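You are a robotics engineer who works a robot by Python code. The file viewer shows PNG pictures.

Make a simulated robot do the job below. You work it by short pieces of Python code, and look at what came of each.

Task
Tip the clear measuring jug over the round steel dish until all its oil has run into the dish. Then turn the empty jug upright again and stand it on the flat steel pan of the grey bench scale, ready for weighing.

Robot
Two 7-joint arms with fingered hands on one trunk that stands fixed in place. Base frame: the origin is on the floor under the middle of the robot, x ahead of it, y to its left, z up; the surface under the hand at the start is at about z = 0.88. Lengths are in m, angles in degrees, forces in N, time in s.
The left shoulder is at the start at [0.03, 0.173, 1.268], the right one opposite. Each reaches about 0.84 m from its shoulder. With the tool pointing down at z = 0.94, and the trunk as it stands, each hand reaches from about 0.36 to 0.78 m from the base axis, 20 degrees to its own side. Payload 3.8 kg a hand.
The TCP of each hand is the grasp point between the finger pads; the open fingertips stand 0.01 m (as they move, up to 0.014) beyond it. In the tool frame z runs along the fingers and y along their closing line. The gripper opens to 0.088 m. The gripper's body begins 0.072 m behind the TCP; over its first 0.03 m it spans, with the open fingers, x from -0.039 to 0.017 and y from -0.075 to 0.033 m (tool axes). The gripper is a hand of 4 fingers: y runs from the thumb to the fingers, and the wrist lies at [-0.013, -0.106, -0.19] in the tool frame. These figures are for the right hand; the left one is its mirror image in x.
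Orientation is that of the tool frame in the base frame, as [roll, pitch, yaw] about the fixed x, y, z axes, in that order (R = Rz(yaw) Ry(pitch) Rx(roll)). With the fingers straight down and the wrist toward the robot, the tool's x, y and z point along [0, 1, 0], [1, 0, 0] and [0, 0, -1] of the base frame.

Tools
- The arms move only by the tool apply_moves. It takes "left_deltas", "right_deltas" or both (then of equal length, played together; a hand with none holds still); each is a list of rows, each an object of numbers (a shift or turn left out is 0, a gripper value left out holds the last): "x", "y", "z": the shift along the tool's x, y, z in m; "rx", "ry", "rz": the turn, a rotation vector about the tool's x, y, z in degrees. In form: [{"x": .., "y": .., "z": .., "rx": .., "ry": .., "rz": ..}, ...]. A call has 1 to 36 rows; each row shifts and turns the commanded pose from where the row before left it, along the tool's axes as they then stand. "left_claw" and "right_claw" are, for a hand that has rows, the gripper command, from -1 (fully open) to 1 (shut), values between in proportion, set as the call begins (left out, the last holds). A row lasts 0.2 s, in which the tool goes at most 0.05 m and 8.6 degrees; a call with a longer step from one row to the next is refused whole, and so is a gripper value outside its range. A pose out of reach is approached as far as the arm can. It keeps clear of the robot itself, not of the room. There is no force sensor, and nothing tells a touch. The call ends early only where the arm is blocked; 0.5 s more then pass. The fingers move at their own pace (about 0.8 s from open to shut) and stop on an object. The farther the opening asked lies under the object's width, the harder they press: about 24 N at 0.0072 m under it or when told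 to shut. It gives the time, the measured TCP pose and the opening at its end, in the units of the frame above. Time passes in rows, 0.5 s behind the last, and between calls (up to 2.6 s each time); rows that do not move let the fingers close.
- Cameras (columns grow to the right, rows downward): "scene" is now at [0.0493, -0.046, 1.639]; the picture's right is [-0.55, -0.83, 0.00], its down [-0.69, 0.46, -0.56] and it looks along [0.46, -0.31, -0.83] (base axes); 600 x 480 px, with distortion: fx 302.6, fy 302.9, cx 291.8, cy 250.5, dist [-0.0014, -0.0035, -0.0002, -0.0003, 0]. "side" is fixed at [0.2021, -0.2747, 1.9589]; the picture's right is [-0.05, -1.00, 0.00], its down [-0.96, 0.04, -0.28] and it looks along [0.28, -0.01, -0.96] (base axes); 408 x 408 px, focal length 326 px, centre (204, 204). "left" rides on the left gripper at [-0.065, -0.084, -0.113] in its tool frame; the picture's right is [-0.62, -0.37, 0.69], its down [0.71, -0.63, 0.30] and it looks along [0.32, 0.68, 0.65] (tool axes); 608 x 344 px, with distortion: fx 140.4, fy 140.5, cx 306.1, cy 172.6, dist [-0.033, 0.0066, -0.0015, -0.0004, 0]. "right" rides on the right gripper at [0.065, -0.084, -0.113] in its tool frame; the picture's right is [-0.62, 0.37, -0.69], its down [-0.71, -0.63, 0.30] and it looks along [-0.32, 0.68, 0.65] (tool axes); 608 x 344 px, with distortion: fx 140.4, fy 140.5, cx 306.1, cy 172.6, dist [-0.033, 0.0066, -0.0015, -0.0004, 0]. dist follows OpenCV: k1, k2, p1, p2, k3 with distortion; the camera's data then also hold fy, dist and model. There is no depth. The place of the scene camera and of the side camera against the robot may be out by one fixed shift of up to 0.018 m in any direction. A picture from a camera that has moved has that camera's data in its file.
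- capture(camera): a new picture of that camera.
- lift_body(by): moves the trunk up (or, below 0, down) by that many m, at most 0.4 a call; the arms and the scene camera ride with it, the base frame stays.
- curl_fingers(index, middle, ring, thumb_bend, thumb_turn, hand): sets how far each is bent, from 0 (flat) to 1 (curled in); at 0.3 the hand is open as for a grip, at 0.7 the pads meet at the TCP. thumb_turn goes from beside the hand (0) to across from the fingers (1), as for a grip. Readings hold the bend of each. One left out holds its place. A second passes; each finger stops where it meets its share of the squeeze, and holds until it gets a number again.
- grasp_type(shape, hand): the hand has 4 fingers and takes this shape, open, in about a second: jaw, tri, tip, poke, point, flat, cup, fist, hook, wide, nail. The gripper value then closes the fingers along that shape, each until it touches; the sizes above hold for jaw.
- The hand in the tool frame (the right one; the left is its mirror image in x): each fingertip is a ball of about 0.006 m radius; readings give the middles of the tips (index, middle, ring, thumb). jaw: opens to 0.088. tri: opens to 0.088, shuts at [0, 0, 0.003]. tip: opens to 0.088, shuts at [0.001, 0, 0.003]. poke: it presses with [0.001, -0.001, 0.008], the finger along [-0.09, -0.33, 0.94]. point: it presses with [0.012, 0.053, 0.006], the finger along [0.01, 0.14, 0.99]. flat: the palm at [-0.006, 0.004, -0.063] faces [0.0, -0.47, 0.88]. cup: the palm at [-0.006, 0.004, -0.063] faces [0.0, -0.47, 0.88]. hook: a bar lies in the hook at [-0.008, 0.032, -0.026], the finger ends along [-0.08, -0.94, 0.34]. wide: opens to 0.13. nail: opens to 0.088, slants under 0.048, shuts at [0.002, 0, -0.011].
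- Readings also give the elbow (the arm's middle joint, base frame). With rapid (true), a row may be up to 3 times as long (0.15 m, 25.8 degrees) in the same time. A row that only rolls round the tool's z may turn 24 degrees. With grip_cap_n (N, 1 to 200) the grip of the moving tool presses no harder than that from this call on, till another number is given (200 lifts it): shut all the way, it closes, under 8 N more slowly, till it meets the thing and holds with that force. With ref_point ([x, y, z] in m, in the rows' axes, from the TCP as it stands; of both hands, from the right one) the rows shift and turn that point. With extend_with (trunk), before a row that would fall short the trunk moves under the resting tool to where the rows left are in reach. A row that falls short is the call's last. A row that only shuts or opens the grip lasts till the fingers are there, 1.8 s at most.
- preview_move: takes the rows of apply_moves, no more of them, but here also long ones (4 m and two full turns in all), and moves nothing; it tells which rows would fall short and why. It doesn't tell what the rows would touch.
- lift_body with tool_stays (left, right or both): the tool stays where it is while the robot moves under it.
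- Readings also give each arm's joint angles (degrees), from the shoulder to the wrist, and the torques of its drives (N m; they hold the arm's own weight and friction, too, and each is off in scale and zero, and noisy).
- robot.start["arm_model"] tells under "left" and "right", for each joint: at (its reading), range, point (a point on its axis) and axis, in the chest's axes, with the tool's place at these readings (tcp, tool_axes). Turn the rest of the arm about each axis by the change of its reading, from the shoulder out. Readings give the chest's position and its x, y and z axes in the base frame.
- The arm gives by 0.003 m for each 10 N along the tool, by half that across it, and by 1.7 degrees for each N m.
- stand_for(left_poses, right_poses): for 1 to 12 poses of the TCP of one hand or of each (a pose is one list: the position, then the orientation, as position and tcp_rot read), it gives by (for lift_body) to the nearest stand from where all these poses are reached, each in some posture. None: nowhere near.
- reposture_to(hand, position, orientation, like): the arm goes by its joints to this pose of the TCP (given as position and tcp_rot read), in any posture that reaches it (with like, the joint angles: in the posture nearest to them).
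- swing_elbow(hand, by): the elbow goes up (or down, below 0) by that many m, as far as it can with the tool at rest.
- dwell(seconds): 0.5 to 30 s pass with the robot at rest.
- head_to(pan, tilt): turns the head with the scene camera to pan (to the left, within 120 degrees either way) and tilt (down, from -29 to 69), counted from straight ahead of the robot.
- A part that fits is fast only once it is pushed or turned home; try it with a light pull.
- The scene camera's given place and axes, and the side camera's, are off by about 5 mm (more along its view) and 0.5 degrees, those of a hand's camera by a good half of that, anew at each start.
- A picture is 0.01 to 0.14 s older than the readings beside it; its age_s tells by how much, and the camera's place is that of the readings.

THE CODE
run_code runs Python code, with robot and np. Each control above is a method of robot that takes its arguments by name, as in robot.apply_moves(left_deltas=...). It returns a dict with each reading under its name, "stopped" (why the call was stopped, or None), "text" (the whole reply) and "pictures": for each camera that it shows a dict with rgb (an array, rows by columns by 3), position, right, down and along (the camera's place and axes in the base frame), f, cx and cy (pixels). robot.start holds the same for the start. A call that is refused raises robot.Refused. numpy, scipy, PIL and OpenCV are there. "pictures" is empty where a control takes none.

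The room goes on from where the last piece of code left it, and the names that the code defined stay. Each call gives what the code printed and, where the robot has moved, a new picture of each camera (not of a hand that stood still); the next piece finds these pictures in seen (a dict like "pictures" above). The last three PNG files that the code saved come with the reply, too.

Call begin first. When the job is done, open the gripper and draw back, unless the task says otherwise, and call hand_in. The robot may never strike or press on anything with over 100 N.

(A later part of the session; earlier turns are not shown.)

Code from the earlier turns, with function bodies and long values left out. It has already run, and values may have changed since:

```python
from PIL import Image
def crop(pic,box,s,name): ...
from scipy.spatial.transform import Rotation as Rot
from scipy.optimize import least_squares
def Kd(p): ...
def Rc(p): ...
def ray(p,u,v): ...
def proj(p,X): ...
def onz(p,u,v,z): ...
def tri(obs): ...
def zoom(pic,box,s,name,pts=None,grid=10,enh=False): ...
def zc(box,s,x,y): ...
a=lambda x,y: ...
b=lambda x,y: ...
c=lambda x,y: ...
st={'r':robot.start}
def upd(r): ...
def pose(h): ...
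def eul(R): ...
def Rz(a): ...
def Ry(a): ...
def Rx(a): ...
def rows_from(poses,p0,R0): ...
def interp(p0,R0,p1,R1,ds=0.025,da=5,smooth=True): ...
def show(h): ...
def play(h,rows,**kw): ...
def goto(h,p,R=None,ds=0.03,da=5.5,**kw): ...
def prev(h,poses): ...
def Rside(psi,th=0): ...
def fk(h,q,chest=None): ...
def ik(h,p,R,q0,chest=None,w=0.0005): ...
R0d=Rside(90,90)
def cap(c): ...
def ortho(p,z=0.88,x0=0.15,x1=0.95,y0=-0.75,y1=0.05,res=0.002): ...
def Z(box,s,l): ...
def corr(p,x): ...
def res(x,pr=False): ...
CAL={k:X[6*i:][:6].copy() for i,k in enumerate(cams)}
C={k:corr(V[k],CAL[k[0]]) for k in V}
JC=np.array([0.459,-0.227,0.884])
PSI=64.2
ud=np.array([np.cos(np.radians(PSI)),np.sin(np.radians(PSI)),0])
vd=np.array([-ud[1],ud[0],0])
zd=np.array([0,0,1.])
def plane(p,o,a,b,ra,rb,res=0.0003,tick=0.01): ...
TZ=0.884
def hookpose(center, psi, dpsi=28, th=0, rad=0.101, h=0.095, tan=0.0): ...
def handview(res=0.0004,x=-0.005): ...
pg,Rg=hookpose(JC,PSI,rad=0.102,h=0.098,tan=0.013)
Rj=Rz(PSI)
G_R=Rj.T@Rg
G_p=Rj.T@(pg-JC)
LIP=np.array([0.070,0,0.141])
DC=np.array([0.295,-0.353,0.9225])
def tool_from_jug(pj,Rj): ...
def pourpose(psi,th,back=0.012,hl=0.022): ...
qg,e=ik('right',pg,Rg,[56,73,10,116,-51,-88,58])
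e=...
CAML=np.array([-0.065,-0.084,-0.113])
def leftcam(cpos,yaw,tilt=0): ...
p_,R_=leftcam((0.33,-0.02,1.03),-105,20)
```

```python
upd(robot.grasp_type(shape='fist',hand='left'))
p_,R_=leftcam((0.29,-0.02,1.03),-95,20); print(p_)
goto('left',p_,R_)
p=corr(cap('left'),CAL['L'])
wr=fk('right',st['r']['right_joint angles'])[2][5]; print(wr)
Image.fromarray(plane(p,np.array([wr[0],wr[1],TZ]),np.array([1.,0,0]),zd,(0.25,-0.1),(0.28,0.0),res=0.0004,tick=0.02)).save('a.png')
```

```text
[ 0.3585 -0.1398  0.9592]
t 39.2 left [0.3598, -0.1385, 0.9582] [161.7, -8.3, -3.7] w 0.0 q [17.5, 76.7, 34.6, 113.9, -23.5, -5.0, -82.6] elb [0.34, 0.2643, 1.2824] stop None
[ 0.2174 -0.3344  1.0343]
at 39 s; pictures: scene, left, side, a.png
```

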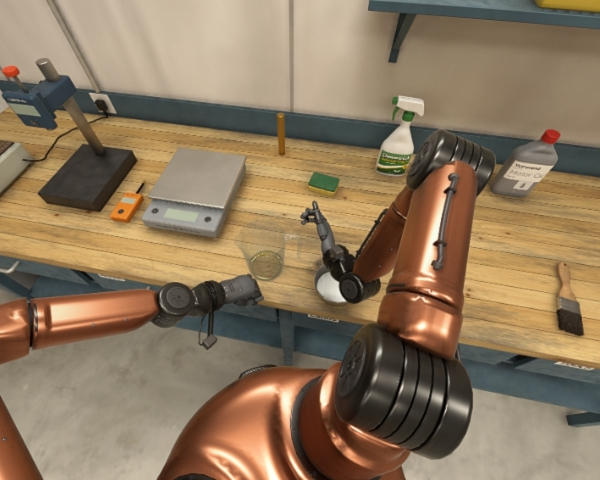

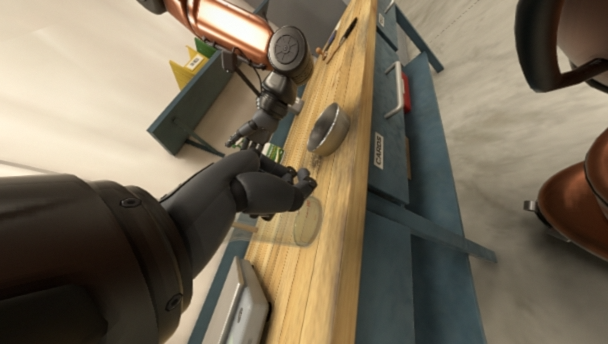

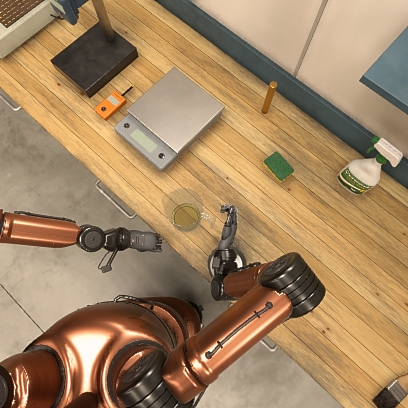

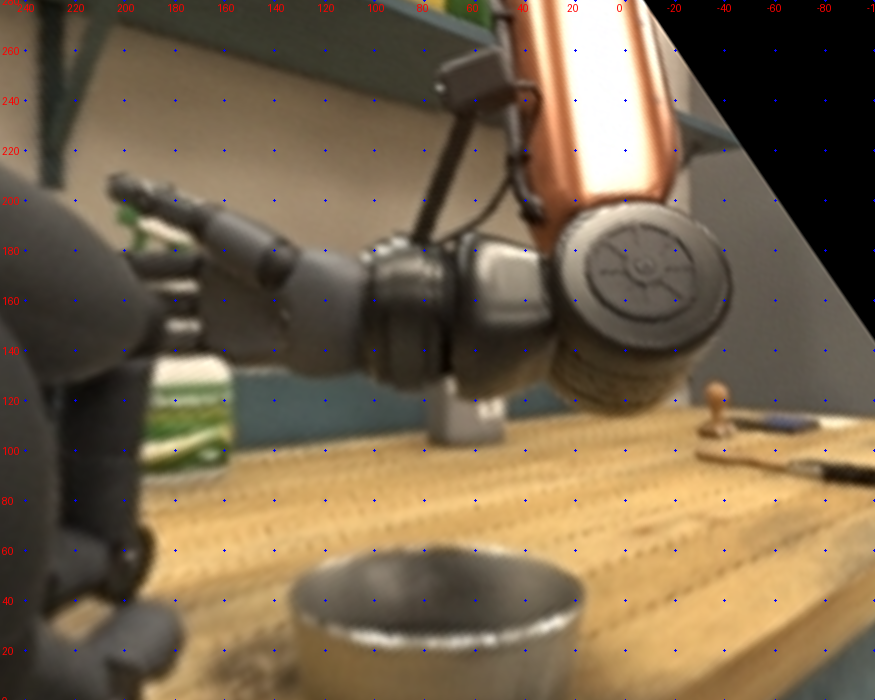

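```python
p_,R_=leftcam((0.255,-0.07,1.08),-60,15); print(p_)
goto('left',p_,R_)
goto('right',pg-ud*0.04,Rg,ds=0.012)
goto('right',pg-ud*0.015,Rg,ds=0.008)
def look3(hs=(0.105,)):
    pl=corr(cap('left'),CAL['L']); pr=corr(cap('right'),CAL['R']); ps=corr(cap('scene'),CAL['S'])
    Image.fromarray(np.hstack([plane(k,JC,-ud,zd,(0.02,0.15),(0.18,0.0)) for k in [pl,pr,ps]])).save('a.png')
    return pl,pr,ps
pl,pr,ps=look3()
pd=corr(cap('side'),CAL['D'])
Image.fromarray(np.hstack([plane(k,JC+zd*0.125,-ud,vd,(0.02,0.15),(-0.08,0.05)) for k in [pd,ps]])).save('b.png')
```

```text
[ 0.3744 -0.125   0.9977]
t 41.5 left [0.3741, -0.1246, 0.9992] [166.3, -6.4, 30.8] w 0.0 q [3.2, 65.5, 28.7, 128.3, 7.6, -42.1, -72.3] elb [0.3356, 0.2079, 1.3685] stop None
t 43.5 right [0.4338, -0.3089, 0.9877] [71.4, -89.8, 144.7] w 0.04 q [53.6, 69.7, 0.2, 117.1, -53.1, -94.4, 64.4] elb [0.2179, -0.4388, 1.2572] stop None
t 44.8 right [0.4442, -0.2866, 0.989] [-79.6, -89.7, -64.2] w 0.04 q [51.7, 70.7, 2.3, 118.4, -50.3, -94.1, 61.9] elb [0.227, -0.4305, 1.2565] stop None
at 45 s; pictures: scene, right, left, side, a.png, b.png
```

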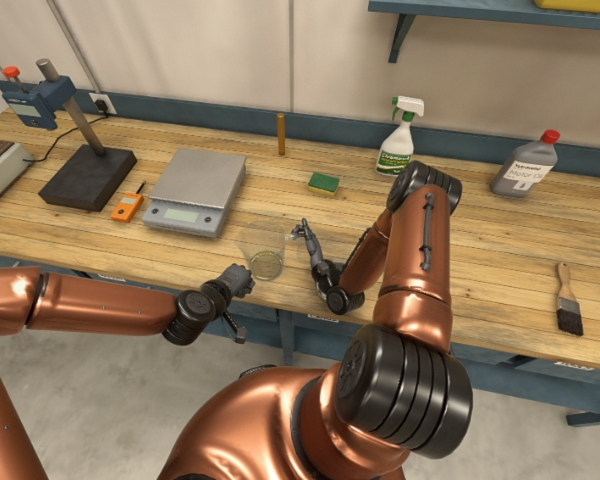

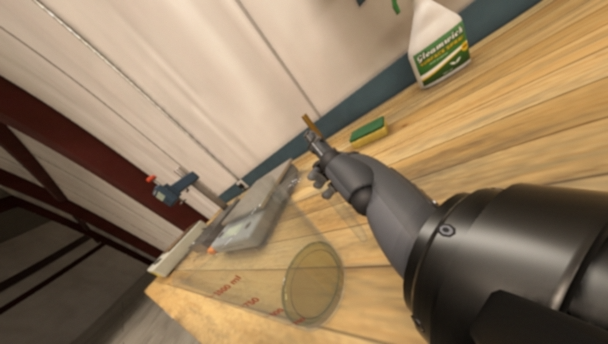

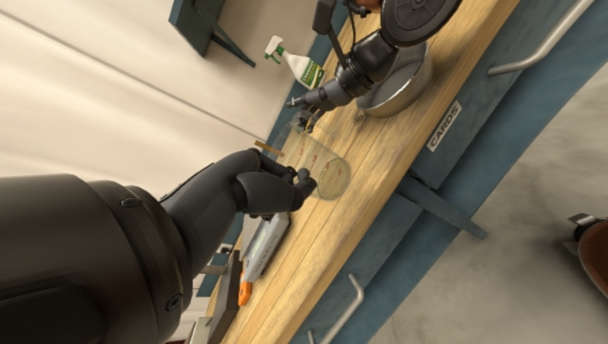

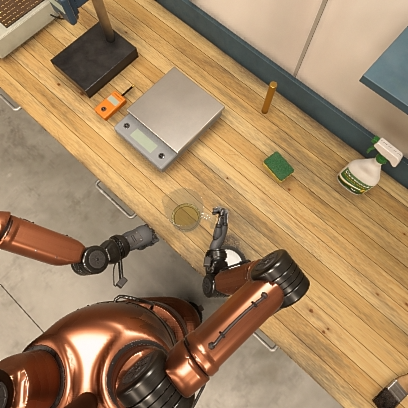

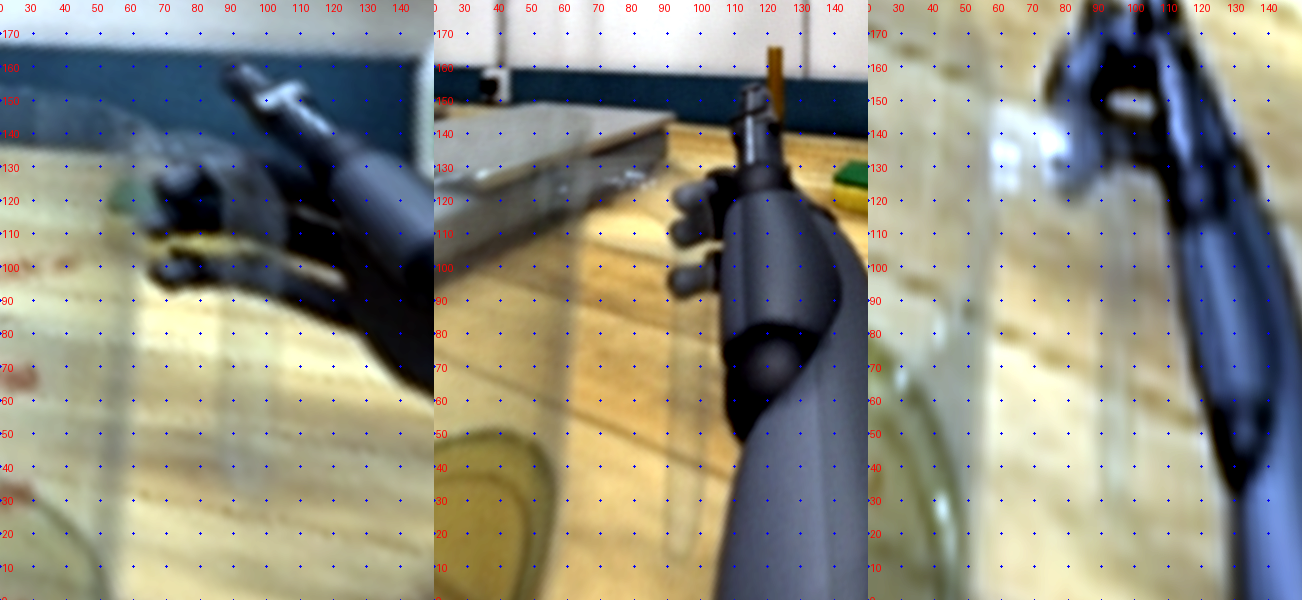

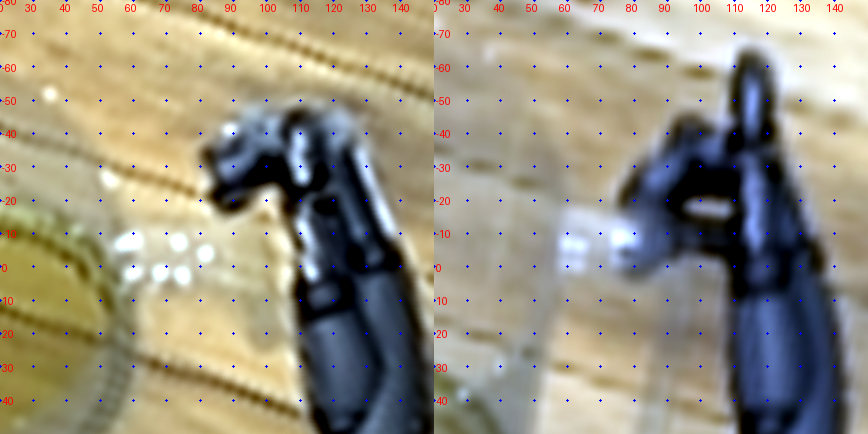

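```python
goto('right',pg-ud*0.002+zd*0.001,Rg,ds=0.005)
for g in (-0.6,-0.2):
    r=upd(robot.apply_moves(right_deltas=[{}]*2,right_claw=g)); print(g,r['right_gripper_width'],r['right_bend'],r['right_fingertips'])
def look4():
    pl,pr,ps=look3()
    pd=corr(cap('side'),CAL['D'])
    Image.fromarray(np.hstack([plane(k,JC+zd*0.125,-ud,vd,(0.02,0.15),(-0.08,0.05)) for k in [pd,ps]])).save('b.png')
    return pl,pr,ps,pd
pl,pr,ps,pd=look4()
```

```text
t 46.1 right [0.4511, -0.2763, 0.9885] [19.6, -89.9, -163.3] w 0.04 q [50.7, 71.7, 3.5, 118.3, -49.0, -94.5, 60.3] elb [0.2321, -0.4246, 1.2482] stop None
-0.6 0.0319 [0.72, 0.69, 0.71, 0.74, 0.14] [[0.007, 0.0194, -0.0191], [-0.0089, 0.0219, -0.0141], [-0.0236, 0.0166, -0.0183], [0.0409, 0.0406, -0.0346]]
-0.2 0.0236 [0.78, 0.76, 0.77, 0.76, 0.13] [[0.0069, 0.0129, -0.0234], [-0.0081, 0.0129, -0.0215], [-0.0231, 0.0102, -0.0249], [0.0409, 0.0406, -0.0346]]
at 48 s; pictures: scene, right, side, a.png, b.png
```

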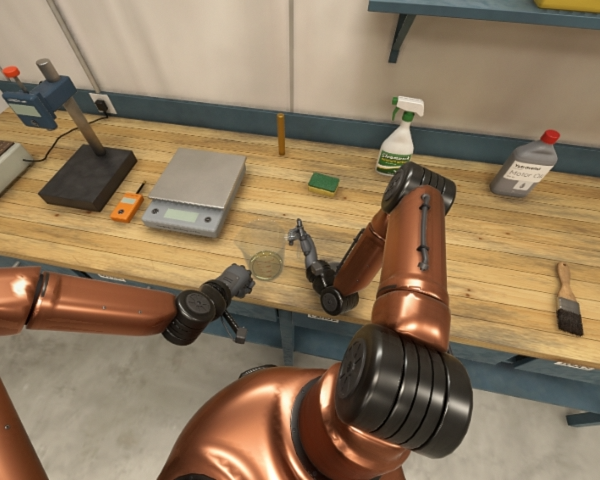

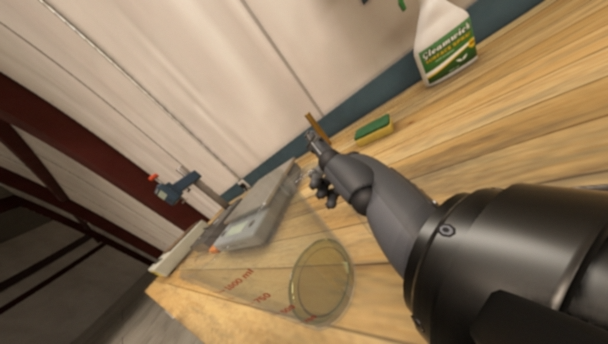

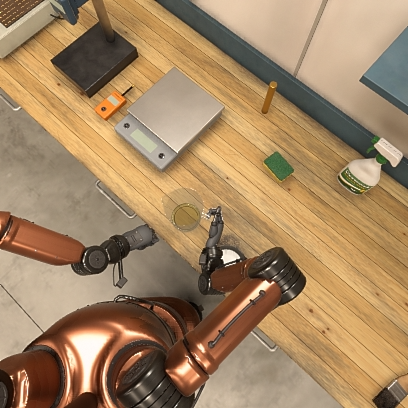

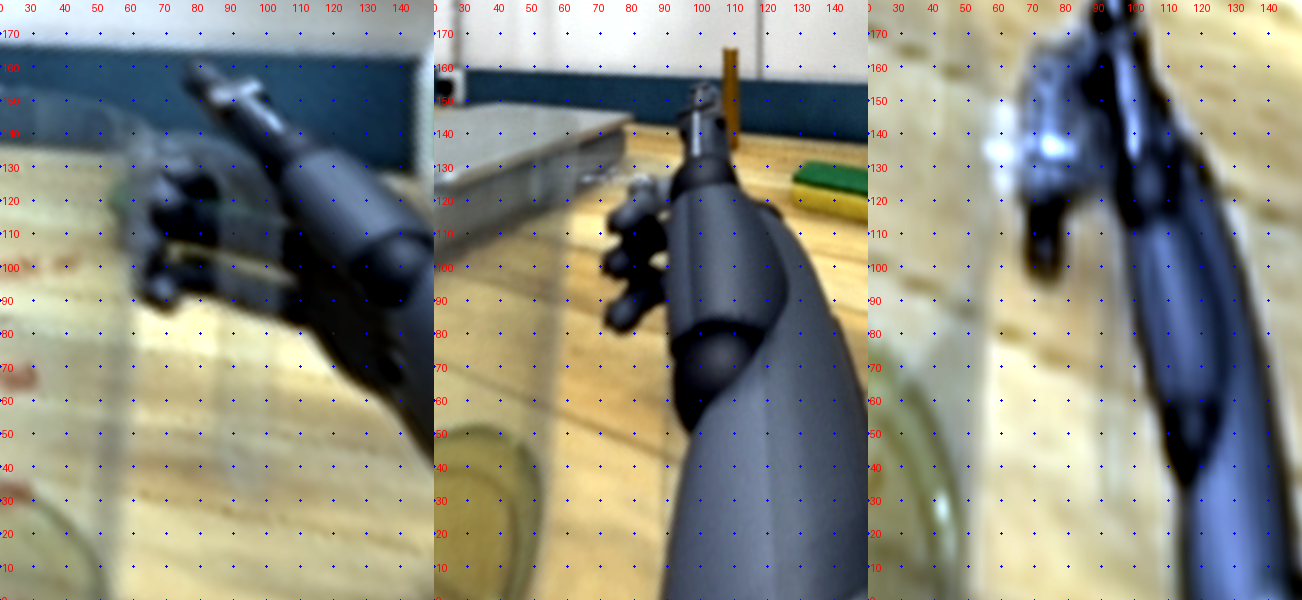

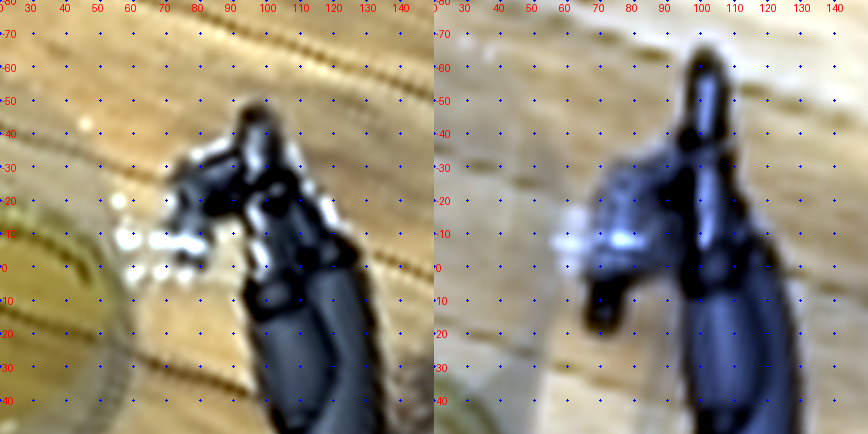

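```python
for g in (0.15,0.45,0.7,1):
    r=upd(robot.apply_moves(right_deltas=[{}]*3,right_claw=g)); print(g,r['right_gripper_width'],r['right_bend'],r['right_fingertips'])
show('right')
pl,pr,ps,pd=look4()
```

```text
0.15 0.0171 [0.83, 0.81, 0.81, 0.74, 0.14] [[0.0069, 0.0079, -0.0304], [-0.0085, 0.009, -0.0273], [-0.0226, 0.0049, -0.031], [0.0425, 0.0403, -0.0356]]
0.45 0.0111 [0.87, 0.85, 0.86, 0.76, 0.14] [[0.0061, 0.0062, -0.0364], [-0.0083, 0.006, -0.0317], [-0.0232, 0.0027, -0.0362], [0.0425, 0.0403, -0.0356]]
0.7 0.0074 [0.91, 0.89, 0.89, 0.8, 0.13] [[0.0064, 0.0036, -0.0388], [-0.0078, 0.0035, -0.0364], [-0.0224, 0.0014, -0.0404], [0.0356, 0.0437, -0.0362]]
1 0.0057 [0.92, 0.91, 0.9, 0.81, 0.13] [[0.006, 0.0033, -0.0408], [-0.0084, 0.0049, -0.0399], [-0.0228, 0.0024, -0.0414], [0.0333, 0.0439, -0.0377]]
t 54.2 right [0.4516, -0.2761, 0.9885] [19.6, -89.9, -163.3] w 0.0057 q [50.7, 71.7, 3.5, 118.2, -49.0, -94.4, 60.3] elb [0.2309, -0.4274, 1.2486] stop None
at 54 s; pictures: scene, right, side, a.png, b.png
```

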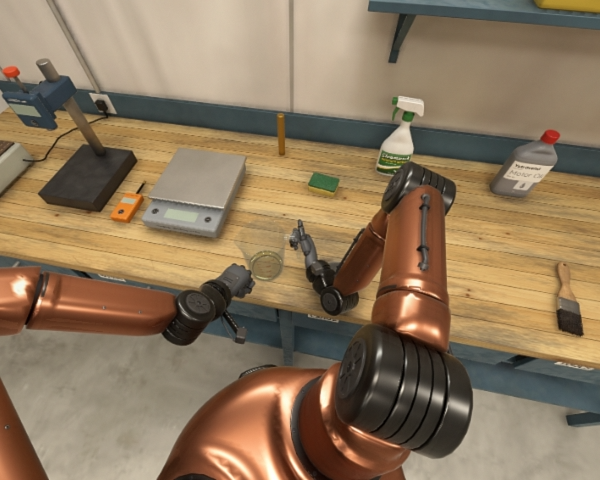

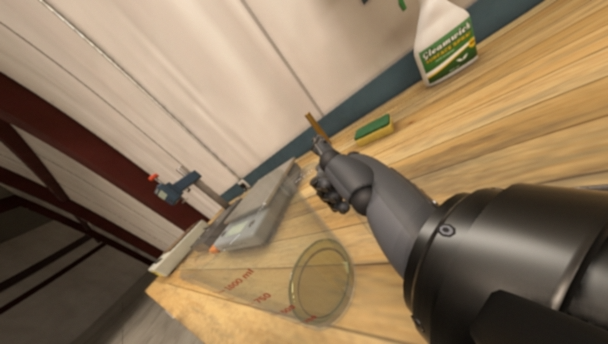

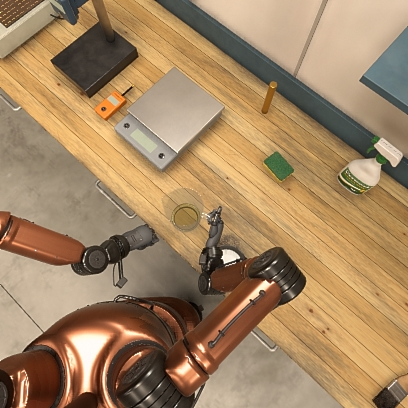

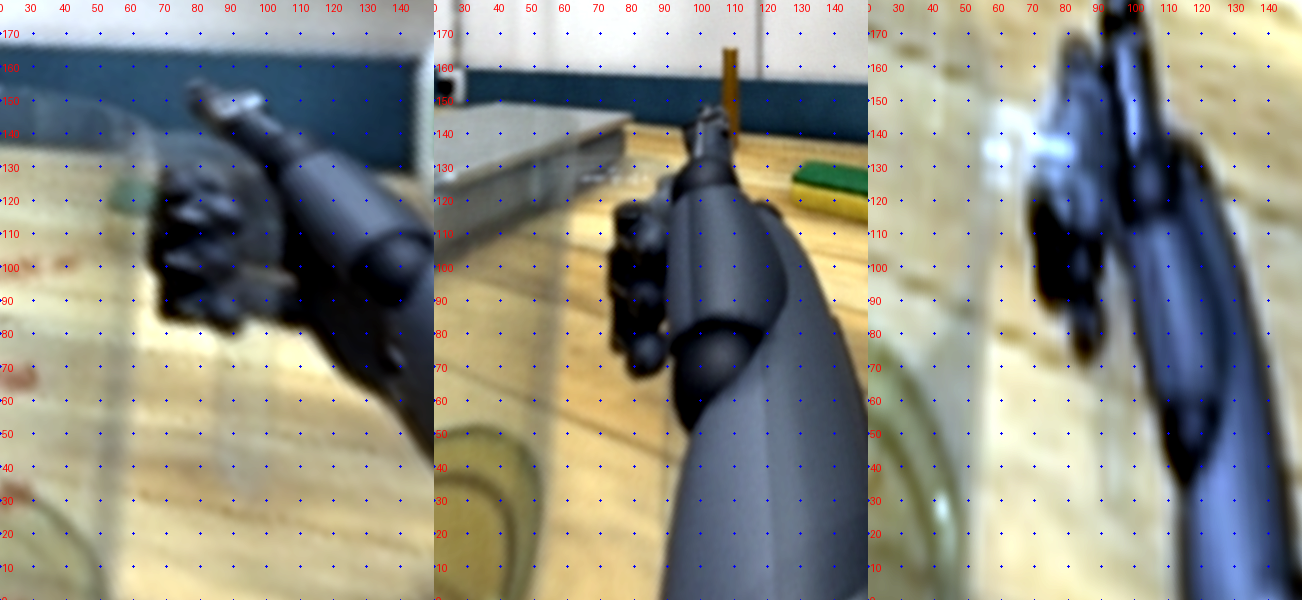

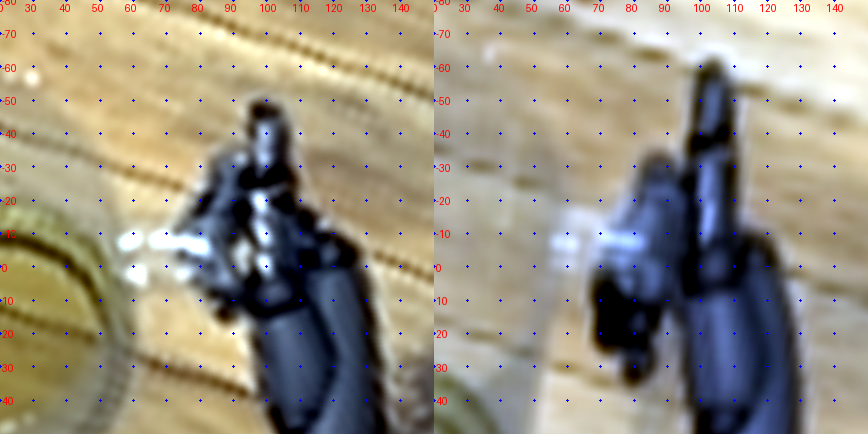

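```python
pr0=pr; pG,RG=pose('right')
goto('right',pG+zd*0.025,ds=0.005)
print(st['r']['right_fingertips'])
pr1=corr(cap('right'),CAL['R'])
zoom(pr0,(170,140,400,344),3,'t0.png');zoom(pr1,(170,140,400,344),3,'t1.png')
Image.fromarray(np.hstack([np.array(Image.open(f)) for f in('t0.png','t1.png')])).save('a.png')
import os; os.remove('t0.png'); os.remove('t1.png')
```

```text
t 56.3 right [0.4501, -0.2741, 1.0131] [71.0, -89.8, 145.2] w 0.0 q [50.4, 67.7, 4.3, 122.7, -48.1, -94.4, 59.5] elb [0.2324, -0.429, 1.2722] stop None
[[0.0066, 0.0016, -0.0476], [-0.008, 0.0012, -0.0503], [-0.0235, 0.0005, -0.0495], [0.0425, 0.0401, -0.0339]]
at 56 s; pictures: scene, right, side, a.png
```

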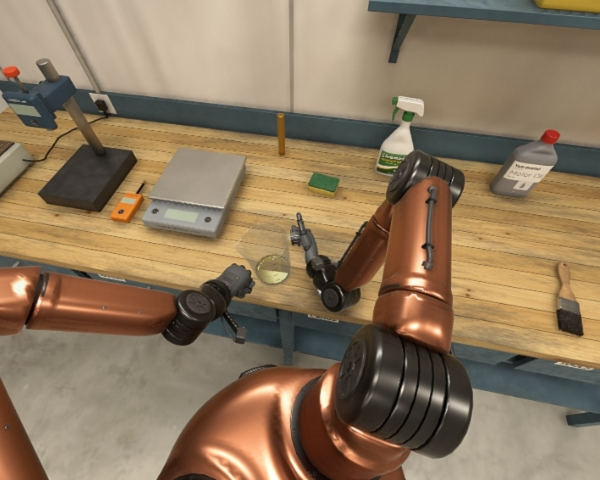

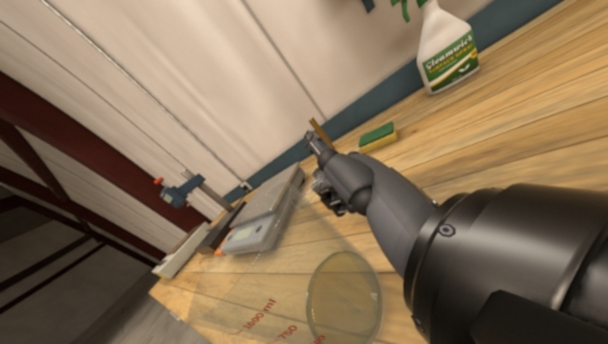

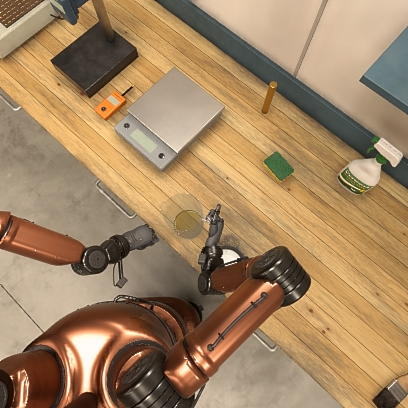

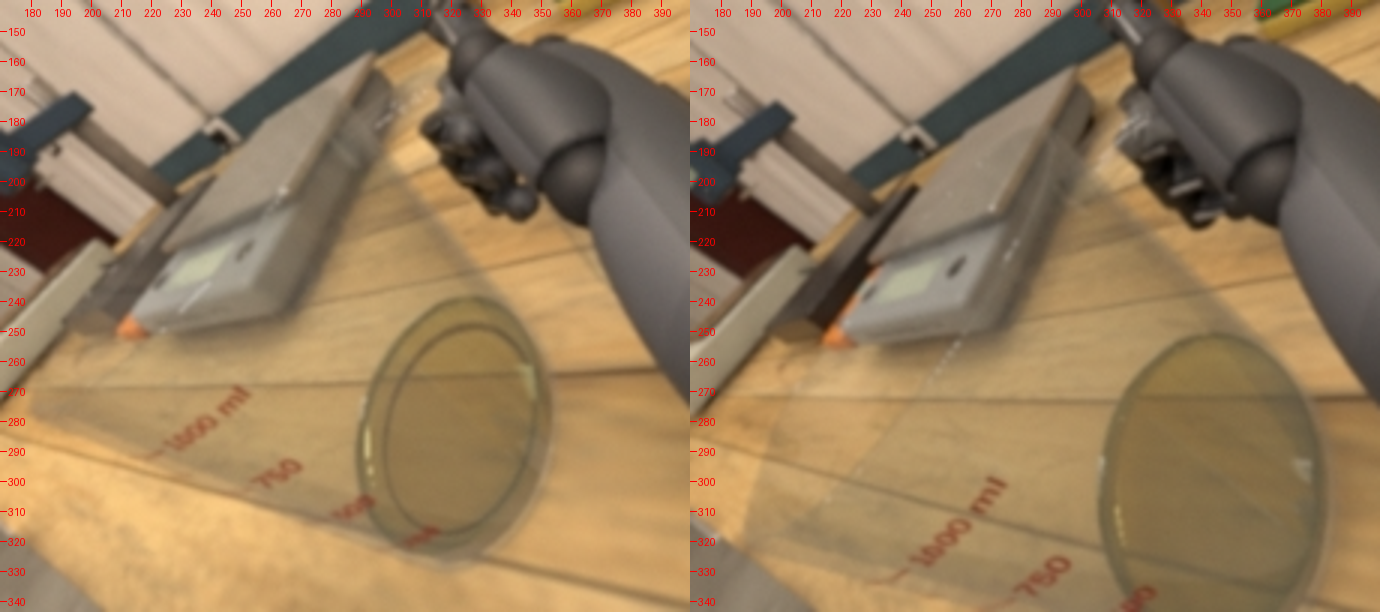

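```python
pl,pr,ps,pd=look4()
Image.fromarray(np.hstack([plane(k,JC,-ud,zd,(-0.12,0.16),(0.2,-0.04),res=0.0004,tick=0.02) for k in [pl,ps]])).save('c.png')
print(st['r']['right_bend'])
```

```text
[1.0, 1.0, 0.98, 0.78, 0.13]
at 56 s; pictures: a.png, b.png, c.png
```

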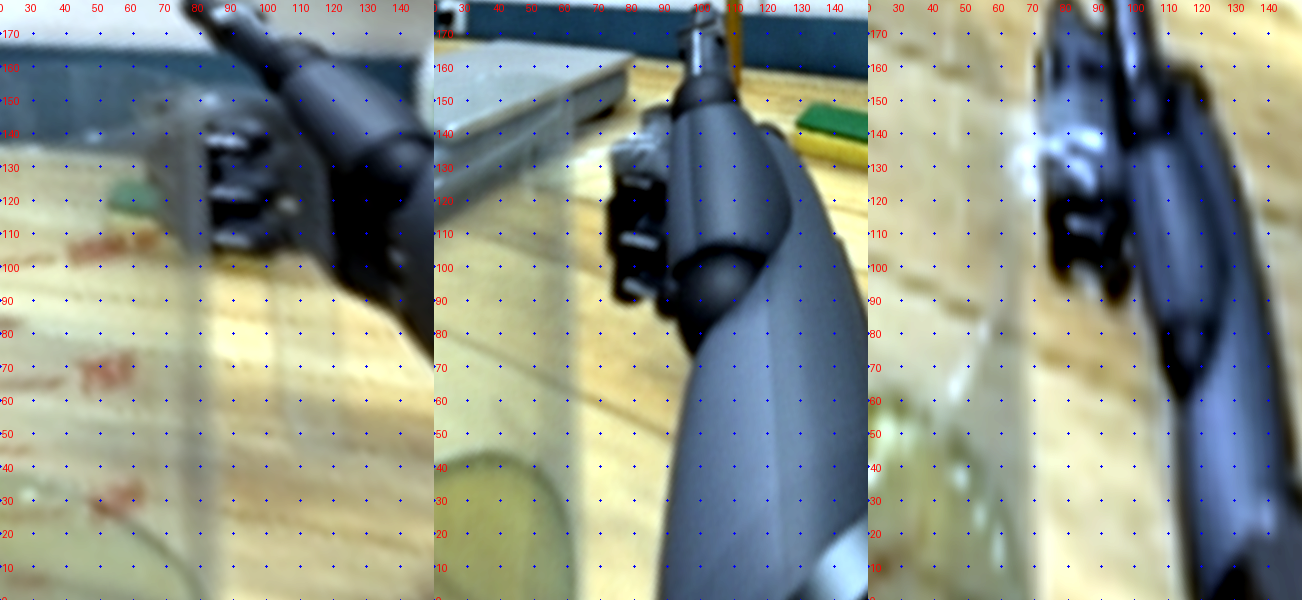

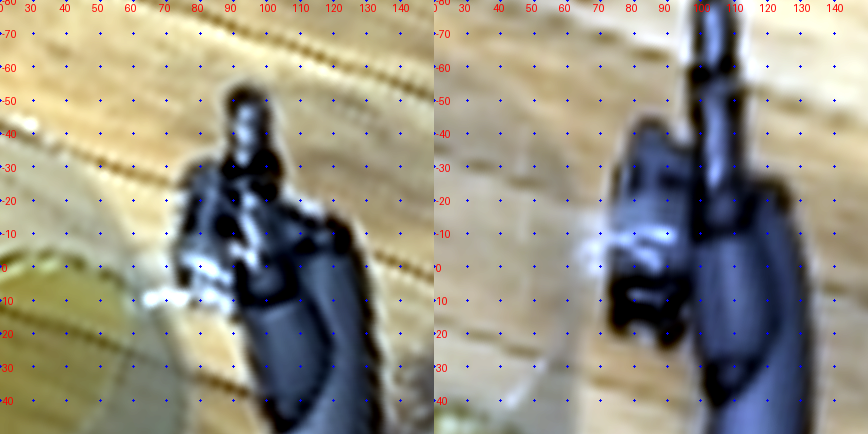

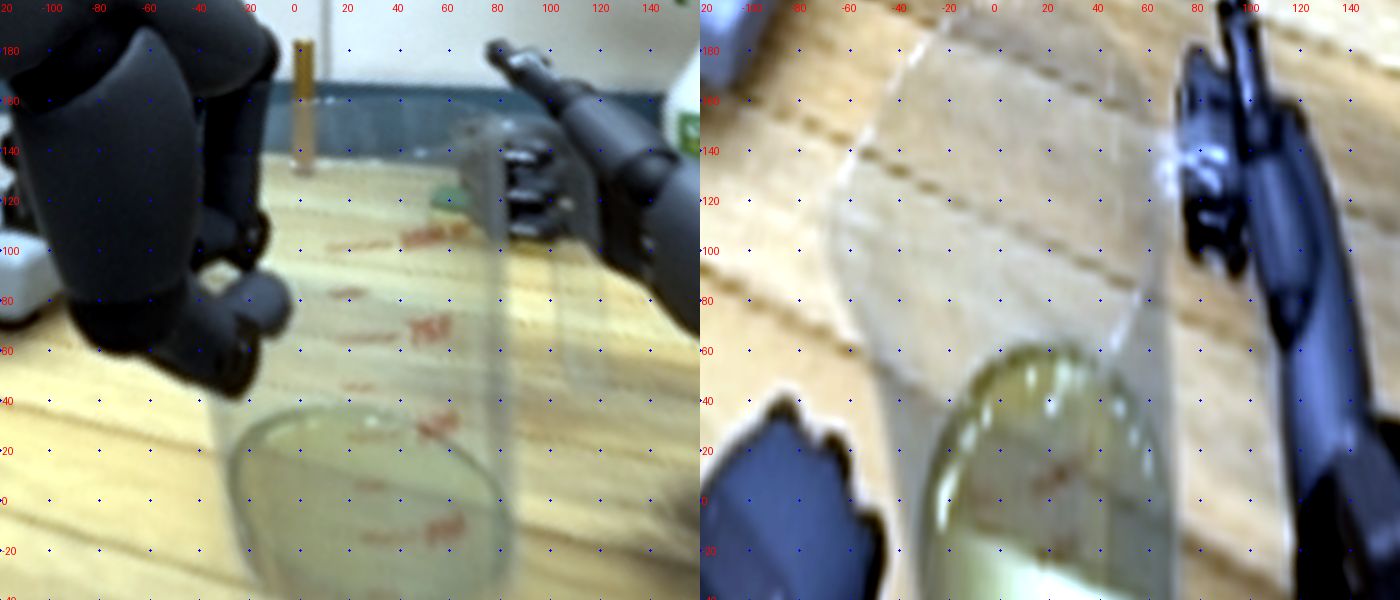

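```python
pL,RL=pose('left')
goto('left',pL+[-0.01,0.06,0.03])
upd(robot.grasp_type(shape='hook',hand='left'))
r=upd(robot.apply_moves(left_deltas=[{}],left_claw=1)); print(r['left_bend'],r['left_fingertips'])
for tt in (0.0,0.15,0.3,0.45,0.6,0.8):
    for tb in (0.0,0.3,0.6,0.9):
        r=upd(robot.curl_fingers(thumb_bend=tb,thumb_turn=tt,hand='left')); t=np.array(r['left_fingertips'][3])*[-1,1,1]
        d=t-[0,0.004,-0.063]
        print(tt,tb,r['left_bend'][3:],t,'s %.3f n %.3f'%(d@[0,.88,.47],d@[0,-.47,.88]))
show('right'); print(st['r']['right_fingertips'])
```

```text
t 57.6 left [0.3641, -0.065, 1.0268] [166.3, -6.4, 30.8] w 0.0 q [12.2, 55.4, 30.2, 138.1, 3.5, -39.1, -71.3] elb [0.3114, 0.2677, 1.4035] stop None
[0.95, 0.93, 0.93, 0.77, 0.13] [[-0.006, 0.0029, -0.0441], [0.008, 0.0034, -0.0413], [0.0232, 0.0003, -0.0457], [-0.0378, 0.0428, -0.0361]]
0.0 0.0 [0.34, 0.05] [ 0.0909 -0.022  -0.0672] s -0.025 n 0.009
0.0 0.3 [0.34, 0.02] [ 0.0909 -0.0247 -0.0682] s -0.028 n 0.009
0.0 0.6 [0.47, 0.06] [ 0.0809  0.0043 -0.0548] s 0.004 n 0.007
0.0 0.9 [0.89, 0.08] [ 0.0497  0.0315 -0.0443] s 0.033 n 0.004
0.15 0.0 [0.18, 0.14] [ 0.086  -0.0398 -0.0547] s -0.035 n 0.028
0.15 0.3 [0.3, 0.14] [ 0.0868 -0.0314 -0.0516] s -0.026 n 0.027
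0.15 0.6 [0.61, 0.14] [ 0.0773 -0.0043 -0.0419] s 0.003 n 0.022
0.15 0.9 [0.88, 0.15] [ 0.0472  0.0278 -0.0374] s 0.033 n 0.011
0.3 0.0 [0.09, 0.28] [ 0.0772 -0.0524 -0.0421] s -0.040 n 0.045
0.3 0.3 [0.35, 0.31] [ 0.0774 -0.04   -0.0348] s -0.025 n 0.045
0.3 0.6 [0.41, 0.26] [ 0.0687 -0.0113 -0.0267] s 0.004 n 0.039
0.3 0.9 [0.94, 0.17] [ 0.0433  0.0252 -0.03  ] s 0.034 n 0.019
0.45 0.0 [0.05, 0.43] [ 0.0667 -0.0565 -0.0313] s -0.038 n 0.056
0.45 0.3 [0.34, 0.45] [ 0.0651 -0.0449 -0.0218] s -0.024 n 0.059
0.45 0.6 [0.37, 0.48] [ 0.0582 -0.0153 -0.0154] s 0.005 n 0.051
0.45 0.9 [0.94, 0.48] [ 0.0414  0.0182 -0.0197] s 0.033 n 0.031
0.6 0.0 [0.03, 0.63] [ 0.0499 -0.0601 -0.017 ] s -0.035 n 0.071
0.6 0.3 [0.3, 0.59] [ 0.0502 -0.0492 -0.0111] s -0.022 n 0.071
0.6 0.6 [0.35, 0.63] [ 0.0448 -0.0242 -0.0048] s 0.003 n 0.064
0.6 0.9 [0.94, 0.67] [ 0.0323  0.0166 -0.0144] s 0.034 n 0.037
0.8 0.0 [0.12, 0.77] [ 0.0273 -0.0625 -0.0067] s -0.032 n 0.081
0.8 0.3 [0.34, 0.81] [ 0.0251 -0.0513 -0.0025] s -0.020 n 0.079
0.8 0.6 [0.37, 0.87] [ 0.0235 -0.0247  0.0022] s 0.005 n 0.071
0.8 0.9 [0.94, 0.83] [ 0.019   0.018  -0.0144] s 0.035 n 0.036
t 86.9 right [0.4505, -0.2743, 1.0133] [50.9, -89.7, 165.3] w 0.0 q [50.4, 67.5, 4.4, 122.8, -48.1, -94.3, 59.5] elb [0.232, -0.4284, 1.2733] stop None
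[[0.0068, -0.0011, -0.0505], [-0.0093, -0.002, -0.0566], [-0.0228, -0.0032, -0.0584], [0.0432, 0.0394, -0.0348]]
at 87 s; pictures: scene, left, side
```

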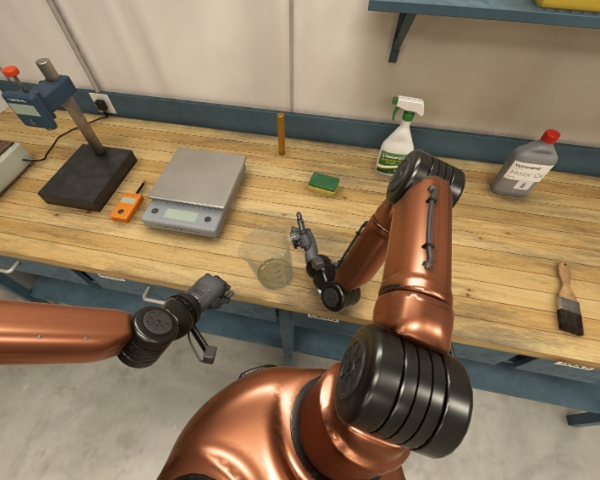

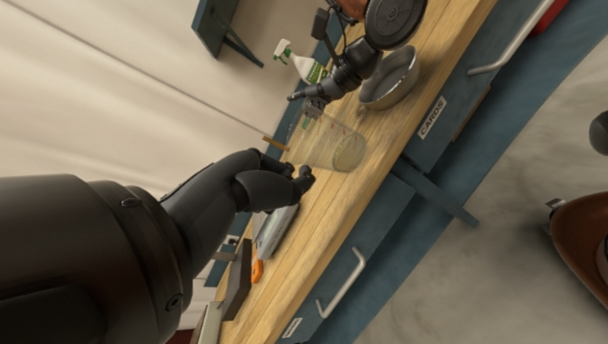

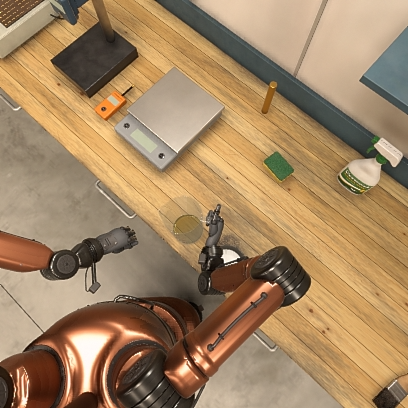

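```python
def side2(a,b,box=(170,140,400,344),s=3,name='a.png'):
    ims=[]
    for p in (a,b):
        zoom(p,box,s,'/tmp/t.png'); ims.append(np.array(Image.open('/tmp/t.png')))
    Image.fromarray(np.hstack(ims)).save(name)
r=upd(robot.dwell(seconds=2)); print(r['right_bend'],r['right_fingertips'],r['right_gripper_width'])
pr2=corr(cap('right'),CAL['R']); side2(pr1,pr2)
pl=corr(cap('left'),CAL['L']); ps=corr(cap('scene'),CAL['S']); pd=corr(cap('side'),CAL['D'])
Image.fromarray(np.hstack([plane(k,JC,-ud,zd,(-0.12,0.16),(0.2,-0.06),res=0.0004,tick=0.02) for k in [pl,ps]])).save('c.png')
zoom(pd,(150,175,260,295),8,'b.png')
```

```text
[1.0, 1.0, 1.0, 0.78, 0.12] [[0.0068, -0.0011, -0.0505], [-0.0093, -0.002, -0.0566], [-0.0228, -0.0032, -0.0584], [0.0432, 0.0394, -0.0348]] 0.0
at 89 s; pictures: scene, side, a.png, c.png, b.png
```

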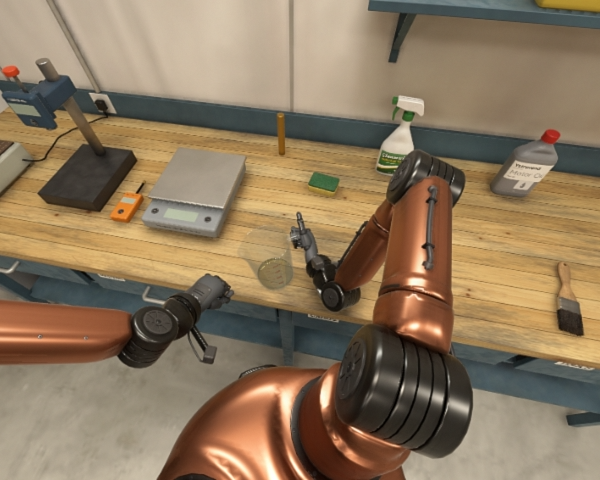

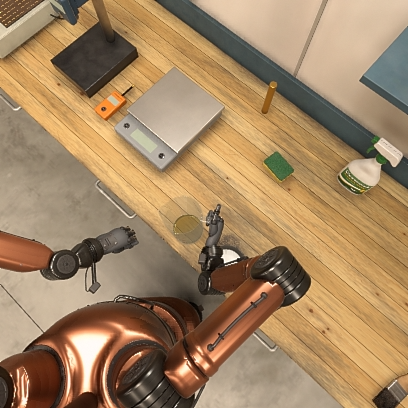

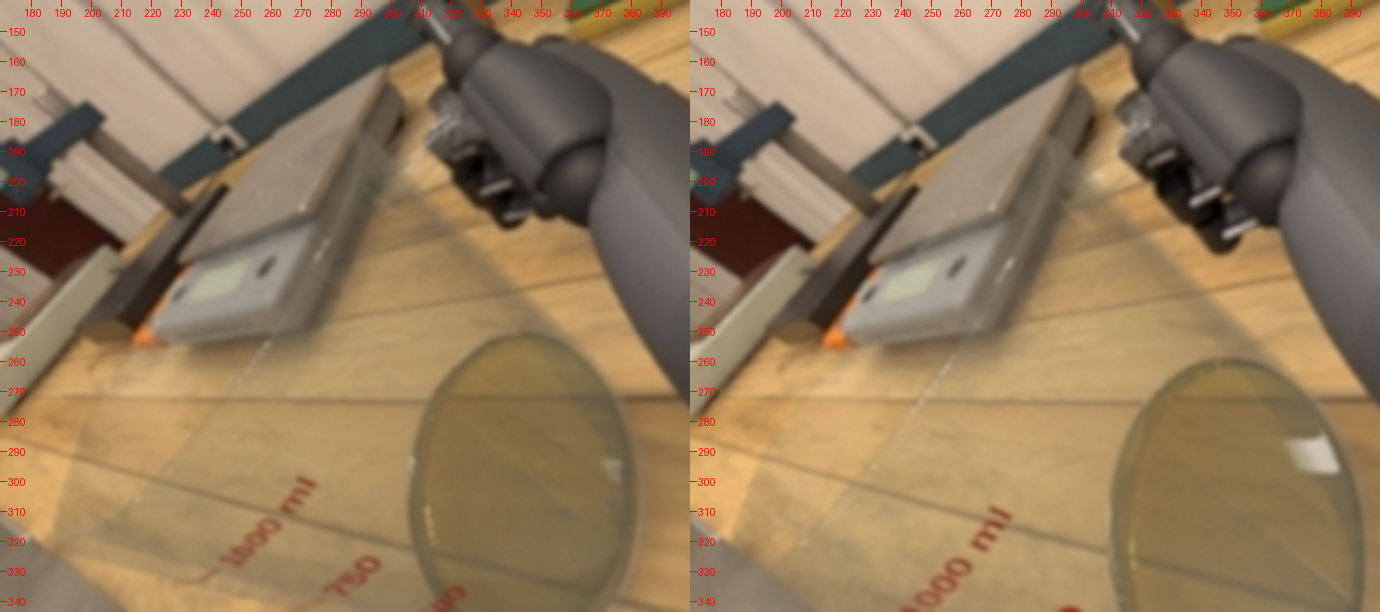

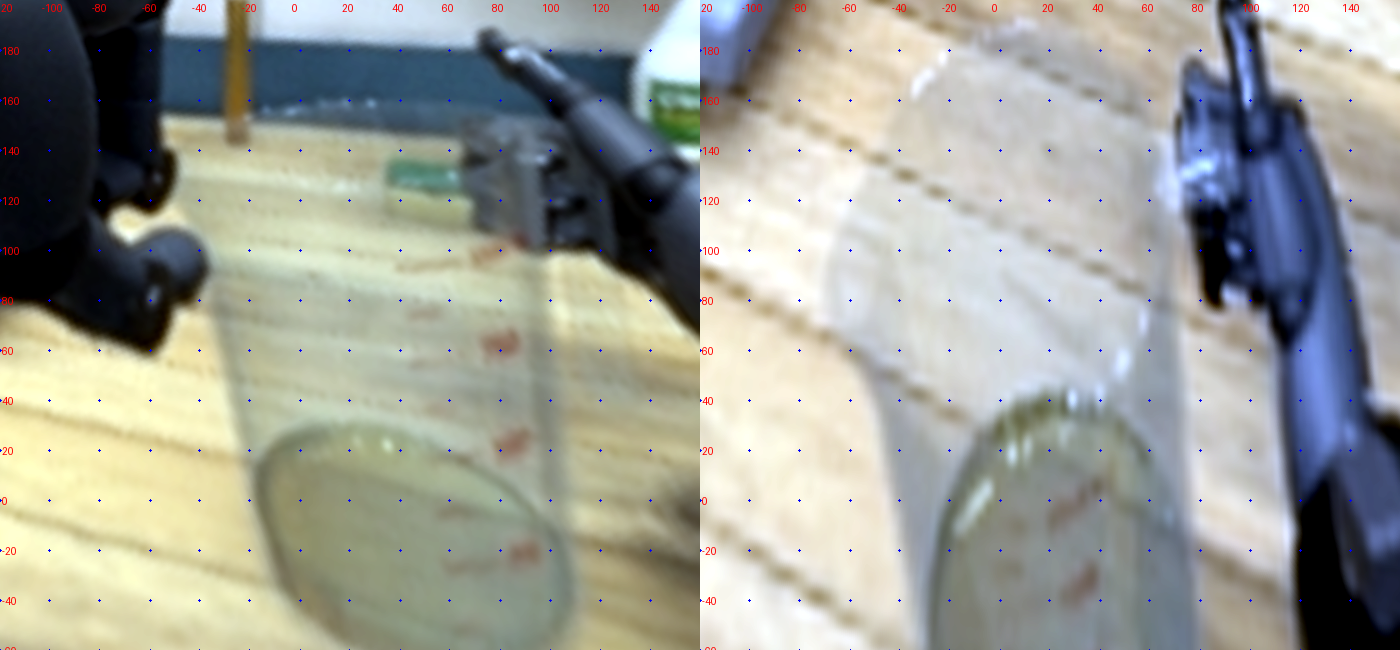

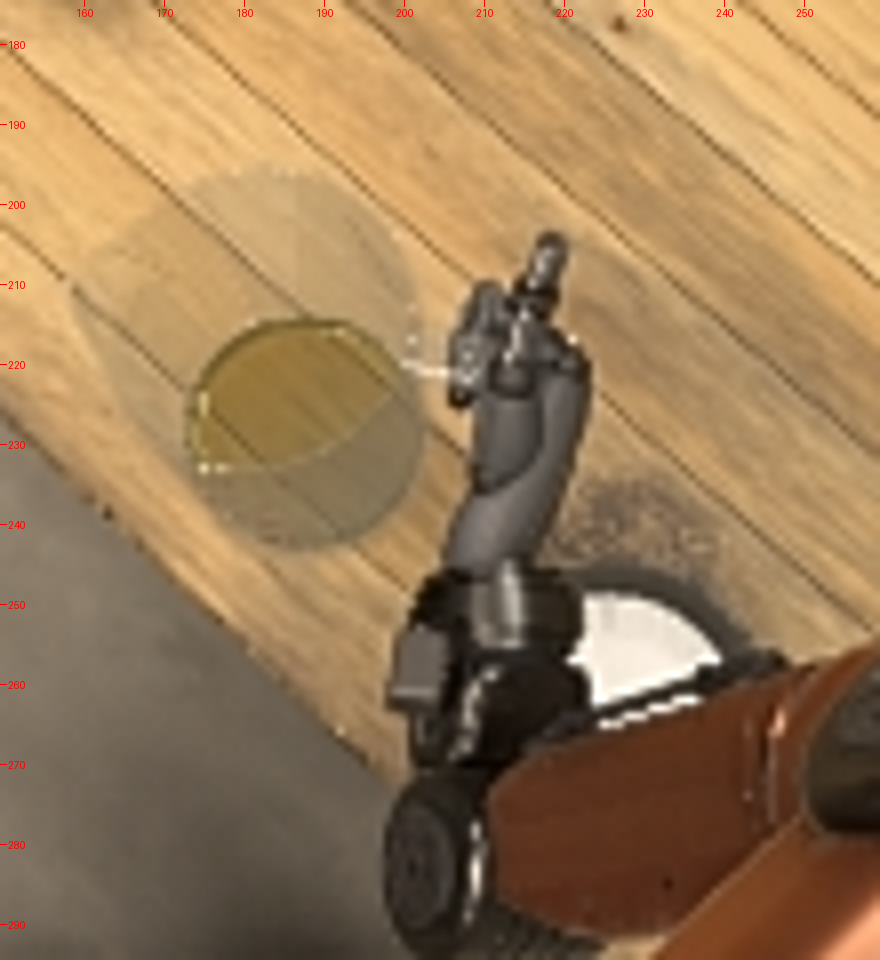

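```python
def rcone(h): return 0.0487+(0.0594-0.0487)*h/0.145
def oncone(p,uv):
    r=Rz(PSI).T@ray(p,*uv); o=Rz(PSI).T@(p['position']-JC)
    for t in np.arange(0.05,0.5,0.0002):
        x=o+r*t
        if np.hypot(x[0],x[1])<rcone(x[2]): return x
LM={k:oncone(C['L3'],zc((250,20),5,*v)) for k,v in {'1000':(190,478),'ml':(220,415),'750':(275,542),'500':(347,595),'250':(412,642),'t875':(175,592),'t625':(258,638),'t375':(333,677),'t1000':(138,553),'t750':(230,604),'t500':(307,650),'t250':(373,687)}.items()}
print(LM)
def plpx(p,x,y,o=JC,a=-ud,b=zd,a0=-0.12,b0=0.2,res=0.0004): return proj(p,o+a*(a0+x*res)+b*(b0-y*res))[0]
SP=np.array([0.070,0,0.142]); tt=np.linspace(0,2*np.pi,181)
RIM=np.c_[0.0594*np.cos(tt),0.0594*np.sin(tt),0.145+0*tt]; BASE=np.c_[0.0482*np.cos(tt),0.0482*np.sin(tt),0.001+0*tt]
HND=np.array([[-0.095,0,h] for h in np.arange(0.035,0.121,0.005)]+[[-r_,0,0.131] for r_ in np.arange(0.06,0.091,0.005)])
def dcurve(uv,q):
    j=np.argmin(np.linalg.norm((uv[1:]+uv[:-1])/2-q,axis=1)); d=uv[j+1]-uv[j]; d=d/np.linalg.norm(d); w=q-uv[j]; return d[0]*w[1]-d[1]*w[0]
def fitjug(ptobs,cobs,p0,R0):
    def f(x):
        R=Rot.from_rotvec(x[3:]).as_matrix()@R0; o=[]
        for p,Xj,uv in ptobs: o+=list(proj(p,p0+x[:3]+R@Xj)[0]-uv)
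        for p,cv,l in cobs:
            uv=proj(p,p0+x[:3]+cv@R.T); o+=[dcurve(uv,np.array(q)) for q in l]
        return np.array(o)
    s=least_squares(f,np.zeros(6),loss='soft_l1',x_scale=0.01); print(np.round(s.fun,1))
    return p0+s.x[:3],Rot.from_rotvec(s.x[3:]).as_matrix()@R0
po=[(pl,LM[k],plpx(pl,*v)) for k,v in {'1000':(485,255),'ml':(515,245),'750':(500,345),'500':(512,444),'250':(524,553),'t875':(423,314),'t625':(437,412),'t375':(455,512),'t1000':(420,265),'t250':(472,566)}.items()]
po+=[(pr2,LM['1000'],zc((170,140),3,255,578)),(pr2,LM['ml'],zc((170,140),3,303,525)),(pd,SP,zc((150,175),8,70,295)),(ps,SP,plpx(ps,125,275))]
co=[(pd,RIM,Z((150,175),8,[(270,165),(370,205),(415,300)])),(pd,BASE,Z((150,175),8,[(310,550),(400,500),(210,505)])),(ps,RIM,[plpx(ps,*v) for v in [(230,70),(330,22),(443,325),(422,365),(372,400)]])]
pj,Rj=fitjug(po,co,JC,Rz(PSI))
print(pj,eul(Rj),'lowest',(pj+BASE@Rj.T)[:,2].min())
o,R=pose('right'); print(((pj+HND@Rj.T)-o)@R)
```

```text
{'1000': array([-0.0069,  0.057 ,  0.1204]), 'ml': array([-0.0203,  0.0538,  0.1208]), '750': array([-0.0064,  0.0552,  0.094 ]), '500': array([-0.0061,  0.0532,  0.066 ]), '250': array([-0.006 ,  0.0508,  0.0344]), 't875': array([0.0157, 0.0544, 0.1077]), 't625': array([0.0156, 0.0523, 0.0802]), 't375': array([0.0148, 0.0502, 0.05  ]), 't1000': array([0.0121, 0.0563, 0.1208]), 't750': array([0.0115, 0.0544, 0.094 ]), 't500': array([0.0117, 0.0521, 0.0649]), 't250': array([0.0113, 0.0499, 0.0346])}
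[ 2.8 -0.5  2.1 -1.4  2.1  0.5  1.   0.5  0.2  0.4  2.1  0.7  1.   0.8  0.5  1.4  3.2 -0.8  0.   0.8 -6.5 -1.2 -5.5 -5.7  0.6 -0.6  1.3  2.1  1.1
  1.   0.3  0.9 -0.8  2.3  0.7  0.1 -2.4 -2.8 -4.5]
[ 0.4198 -0.2401  0.8942] [ 0.9464  8.4344 72.6997] lowest 0.888054608728919
[[-0.0704  0.0073 -0.0758]
 [-0.0654  0.0069 -0.0752]
 [-0.0605  0.0066 -0.0745]
 [-0.0555  0.0062 -0.0739]
 [-0.0506  0.0059 -0.0732]
 [-0.0456  0.0055 -0.0726]
 [-0.0407  0.0052 -0.0719]
 [-0.0357  0.0048 -0.0713]
 [-0.0308  0.0045 -0.0706]
 [-0.0258  0.0041 -0.0699]
 [-0.0209  0.0038 -0.0693]
 [-0.016   0.0034 -0.0686]
 [-0.011   0.0031 -0.068 ]
 [-0.0061  0.0027 -0.0673]
 [-0.0011  0.0024 -0.0667]
 [ 0.0038  0.002  -0.066 ]
 [ 0.0088  0.0017 -0.0654]
 [ 0.0137  0.0013 -0.0647]
 [ 0.0194 -0.02   -0.0355]
 [ 0.0202 -0.0171 -0.0394]
 [ 0.0209 -0.0142 -0.0434]
 [ 0.0216 -0.0112 -0.0474]
 [ 0.0224 -0.0083 -0.0513]
 [ 0.0231 -0.0053 -0.0553]
 [ 0.0239 -0.0024 -0.0593]]
at 89 s; pictures: none, as the robot has not moved
```

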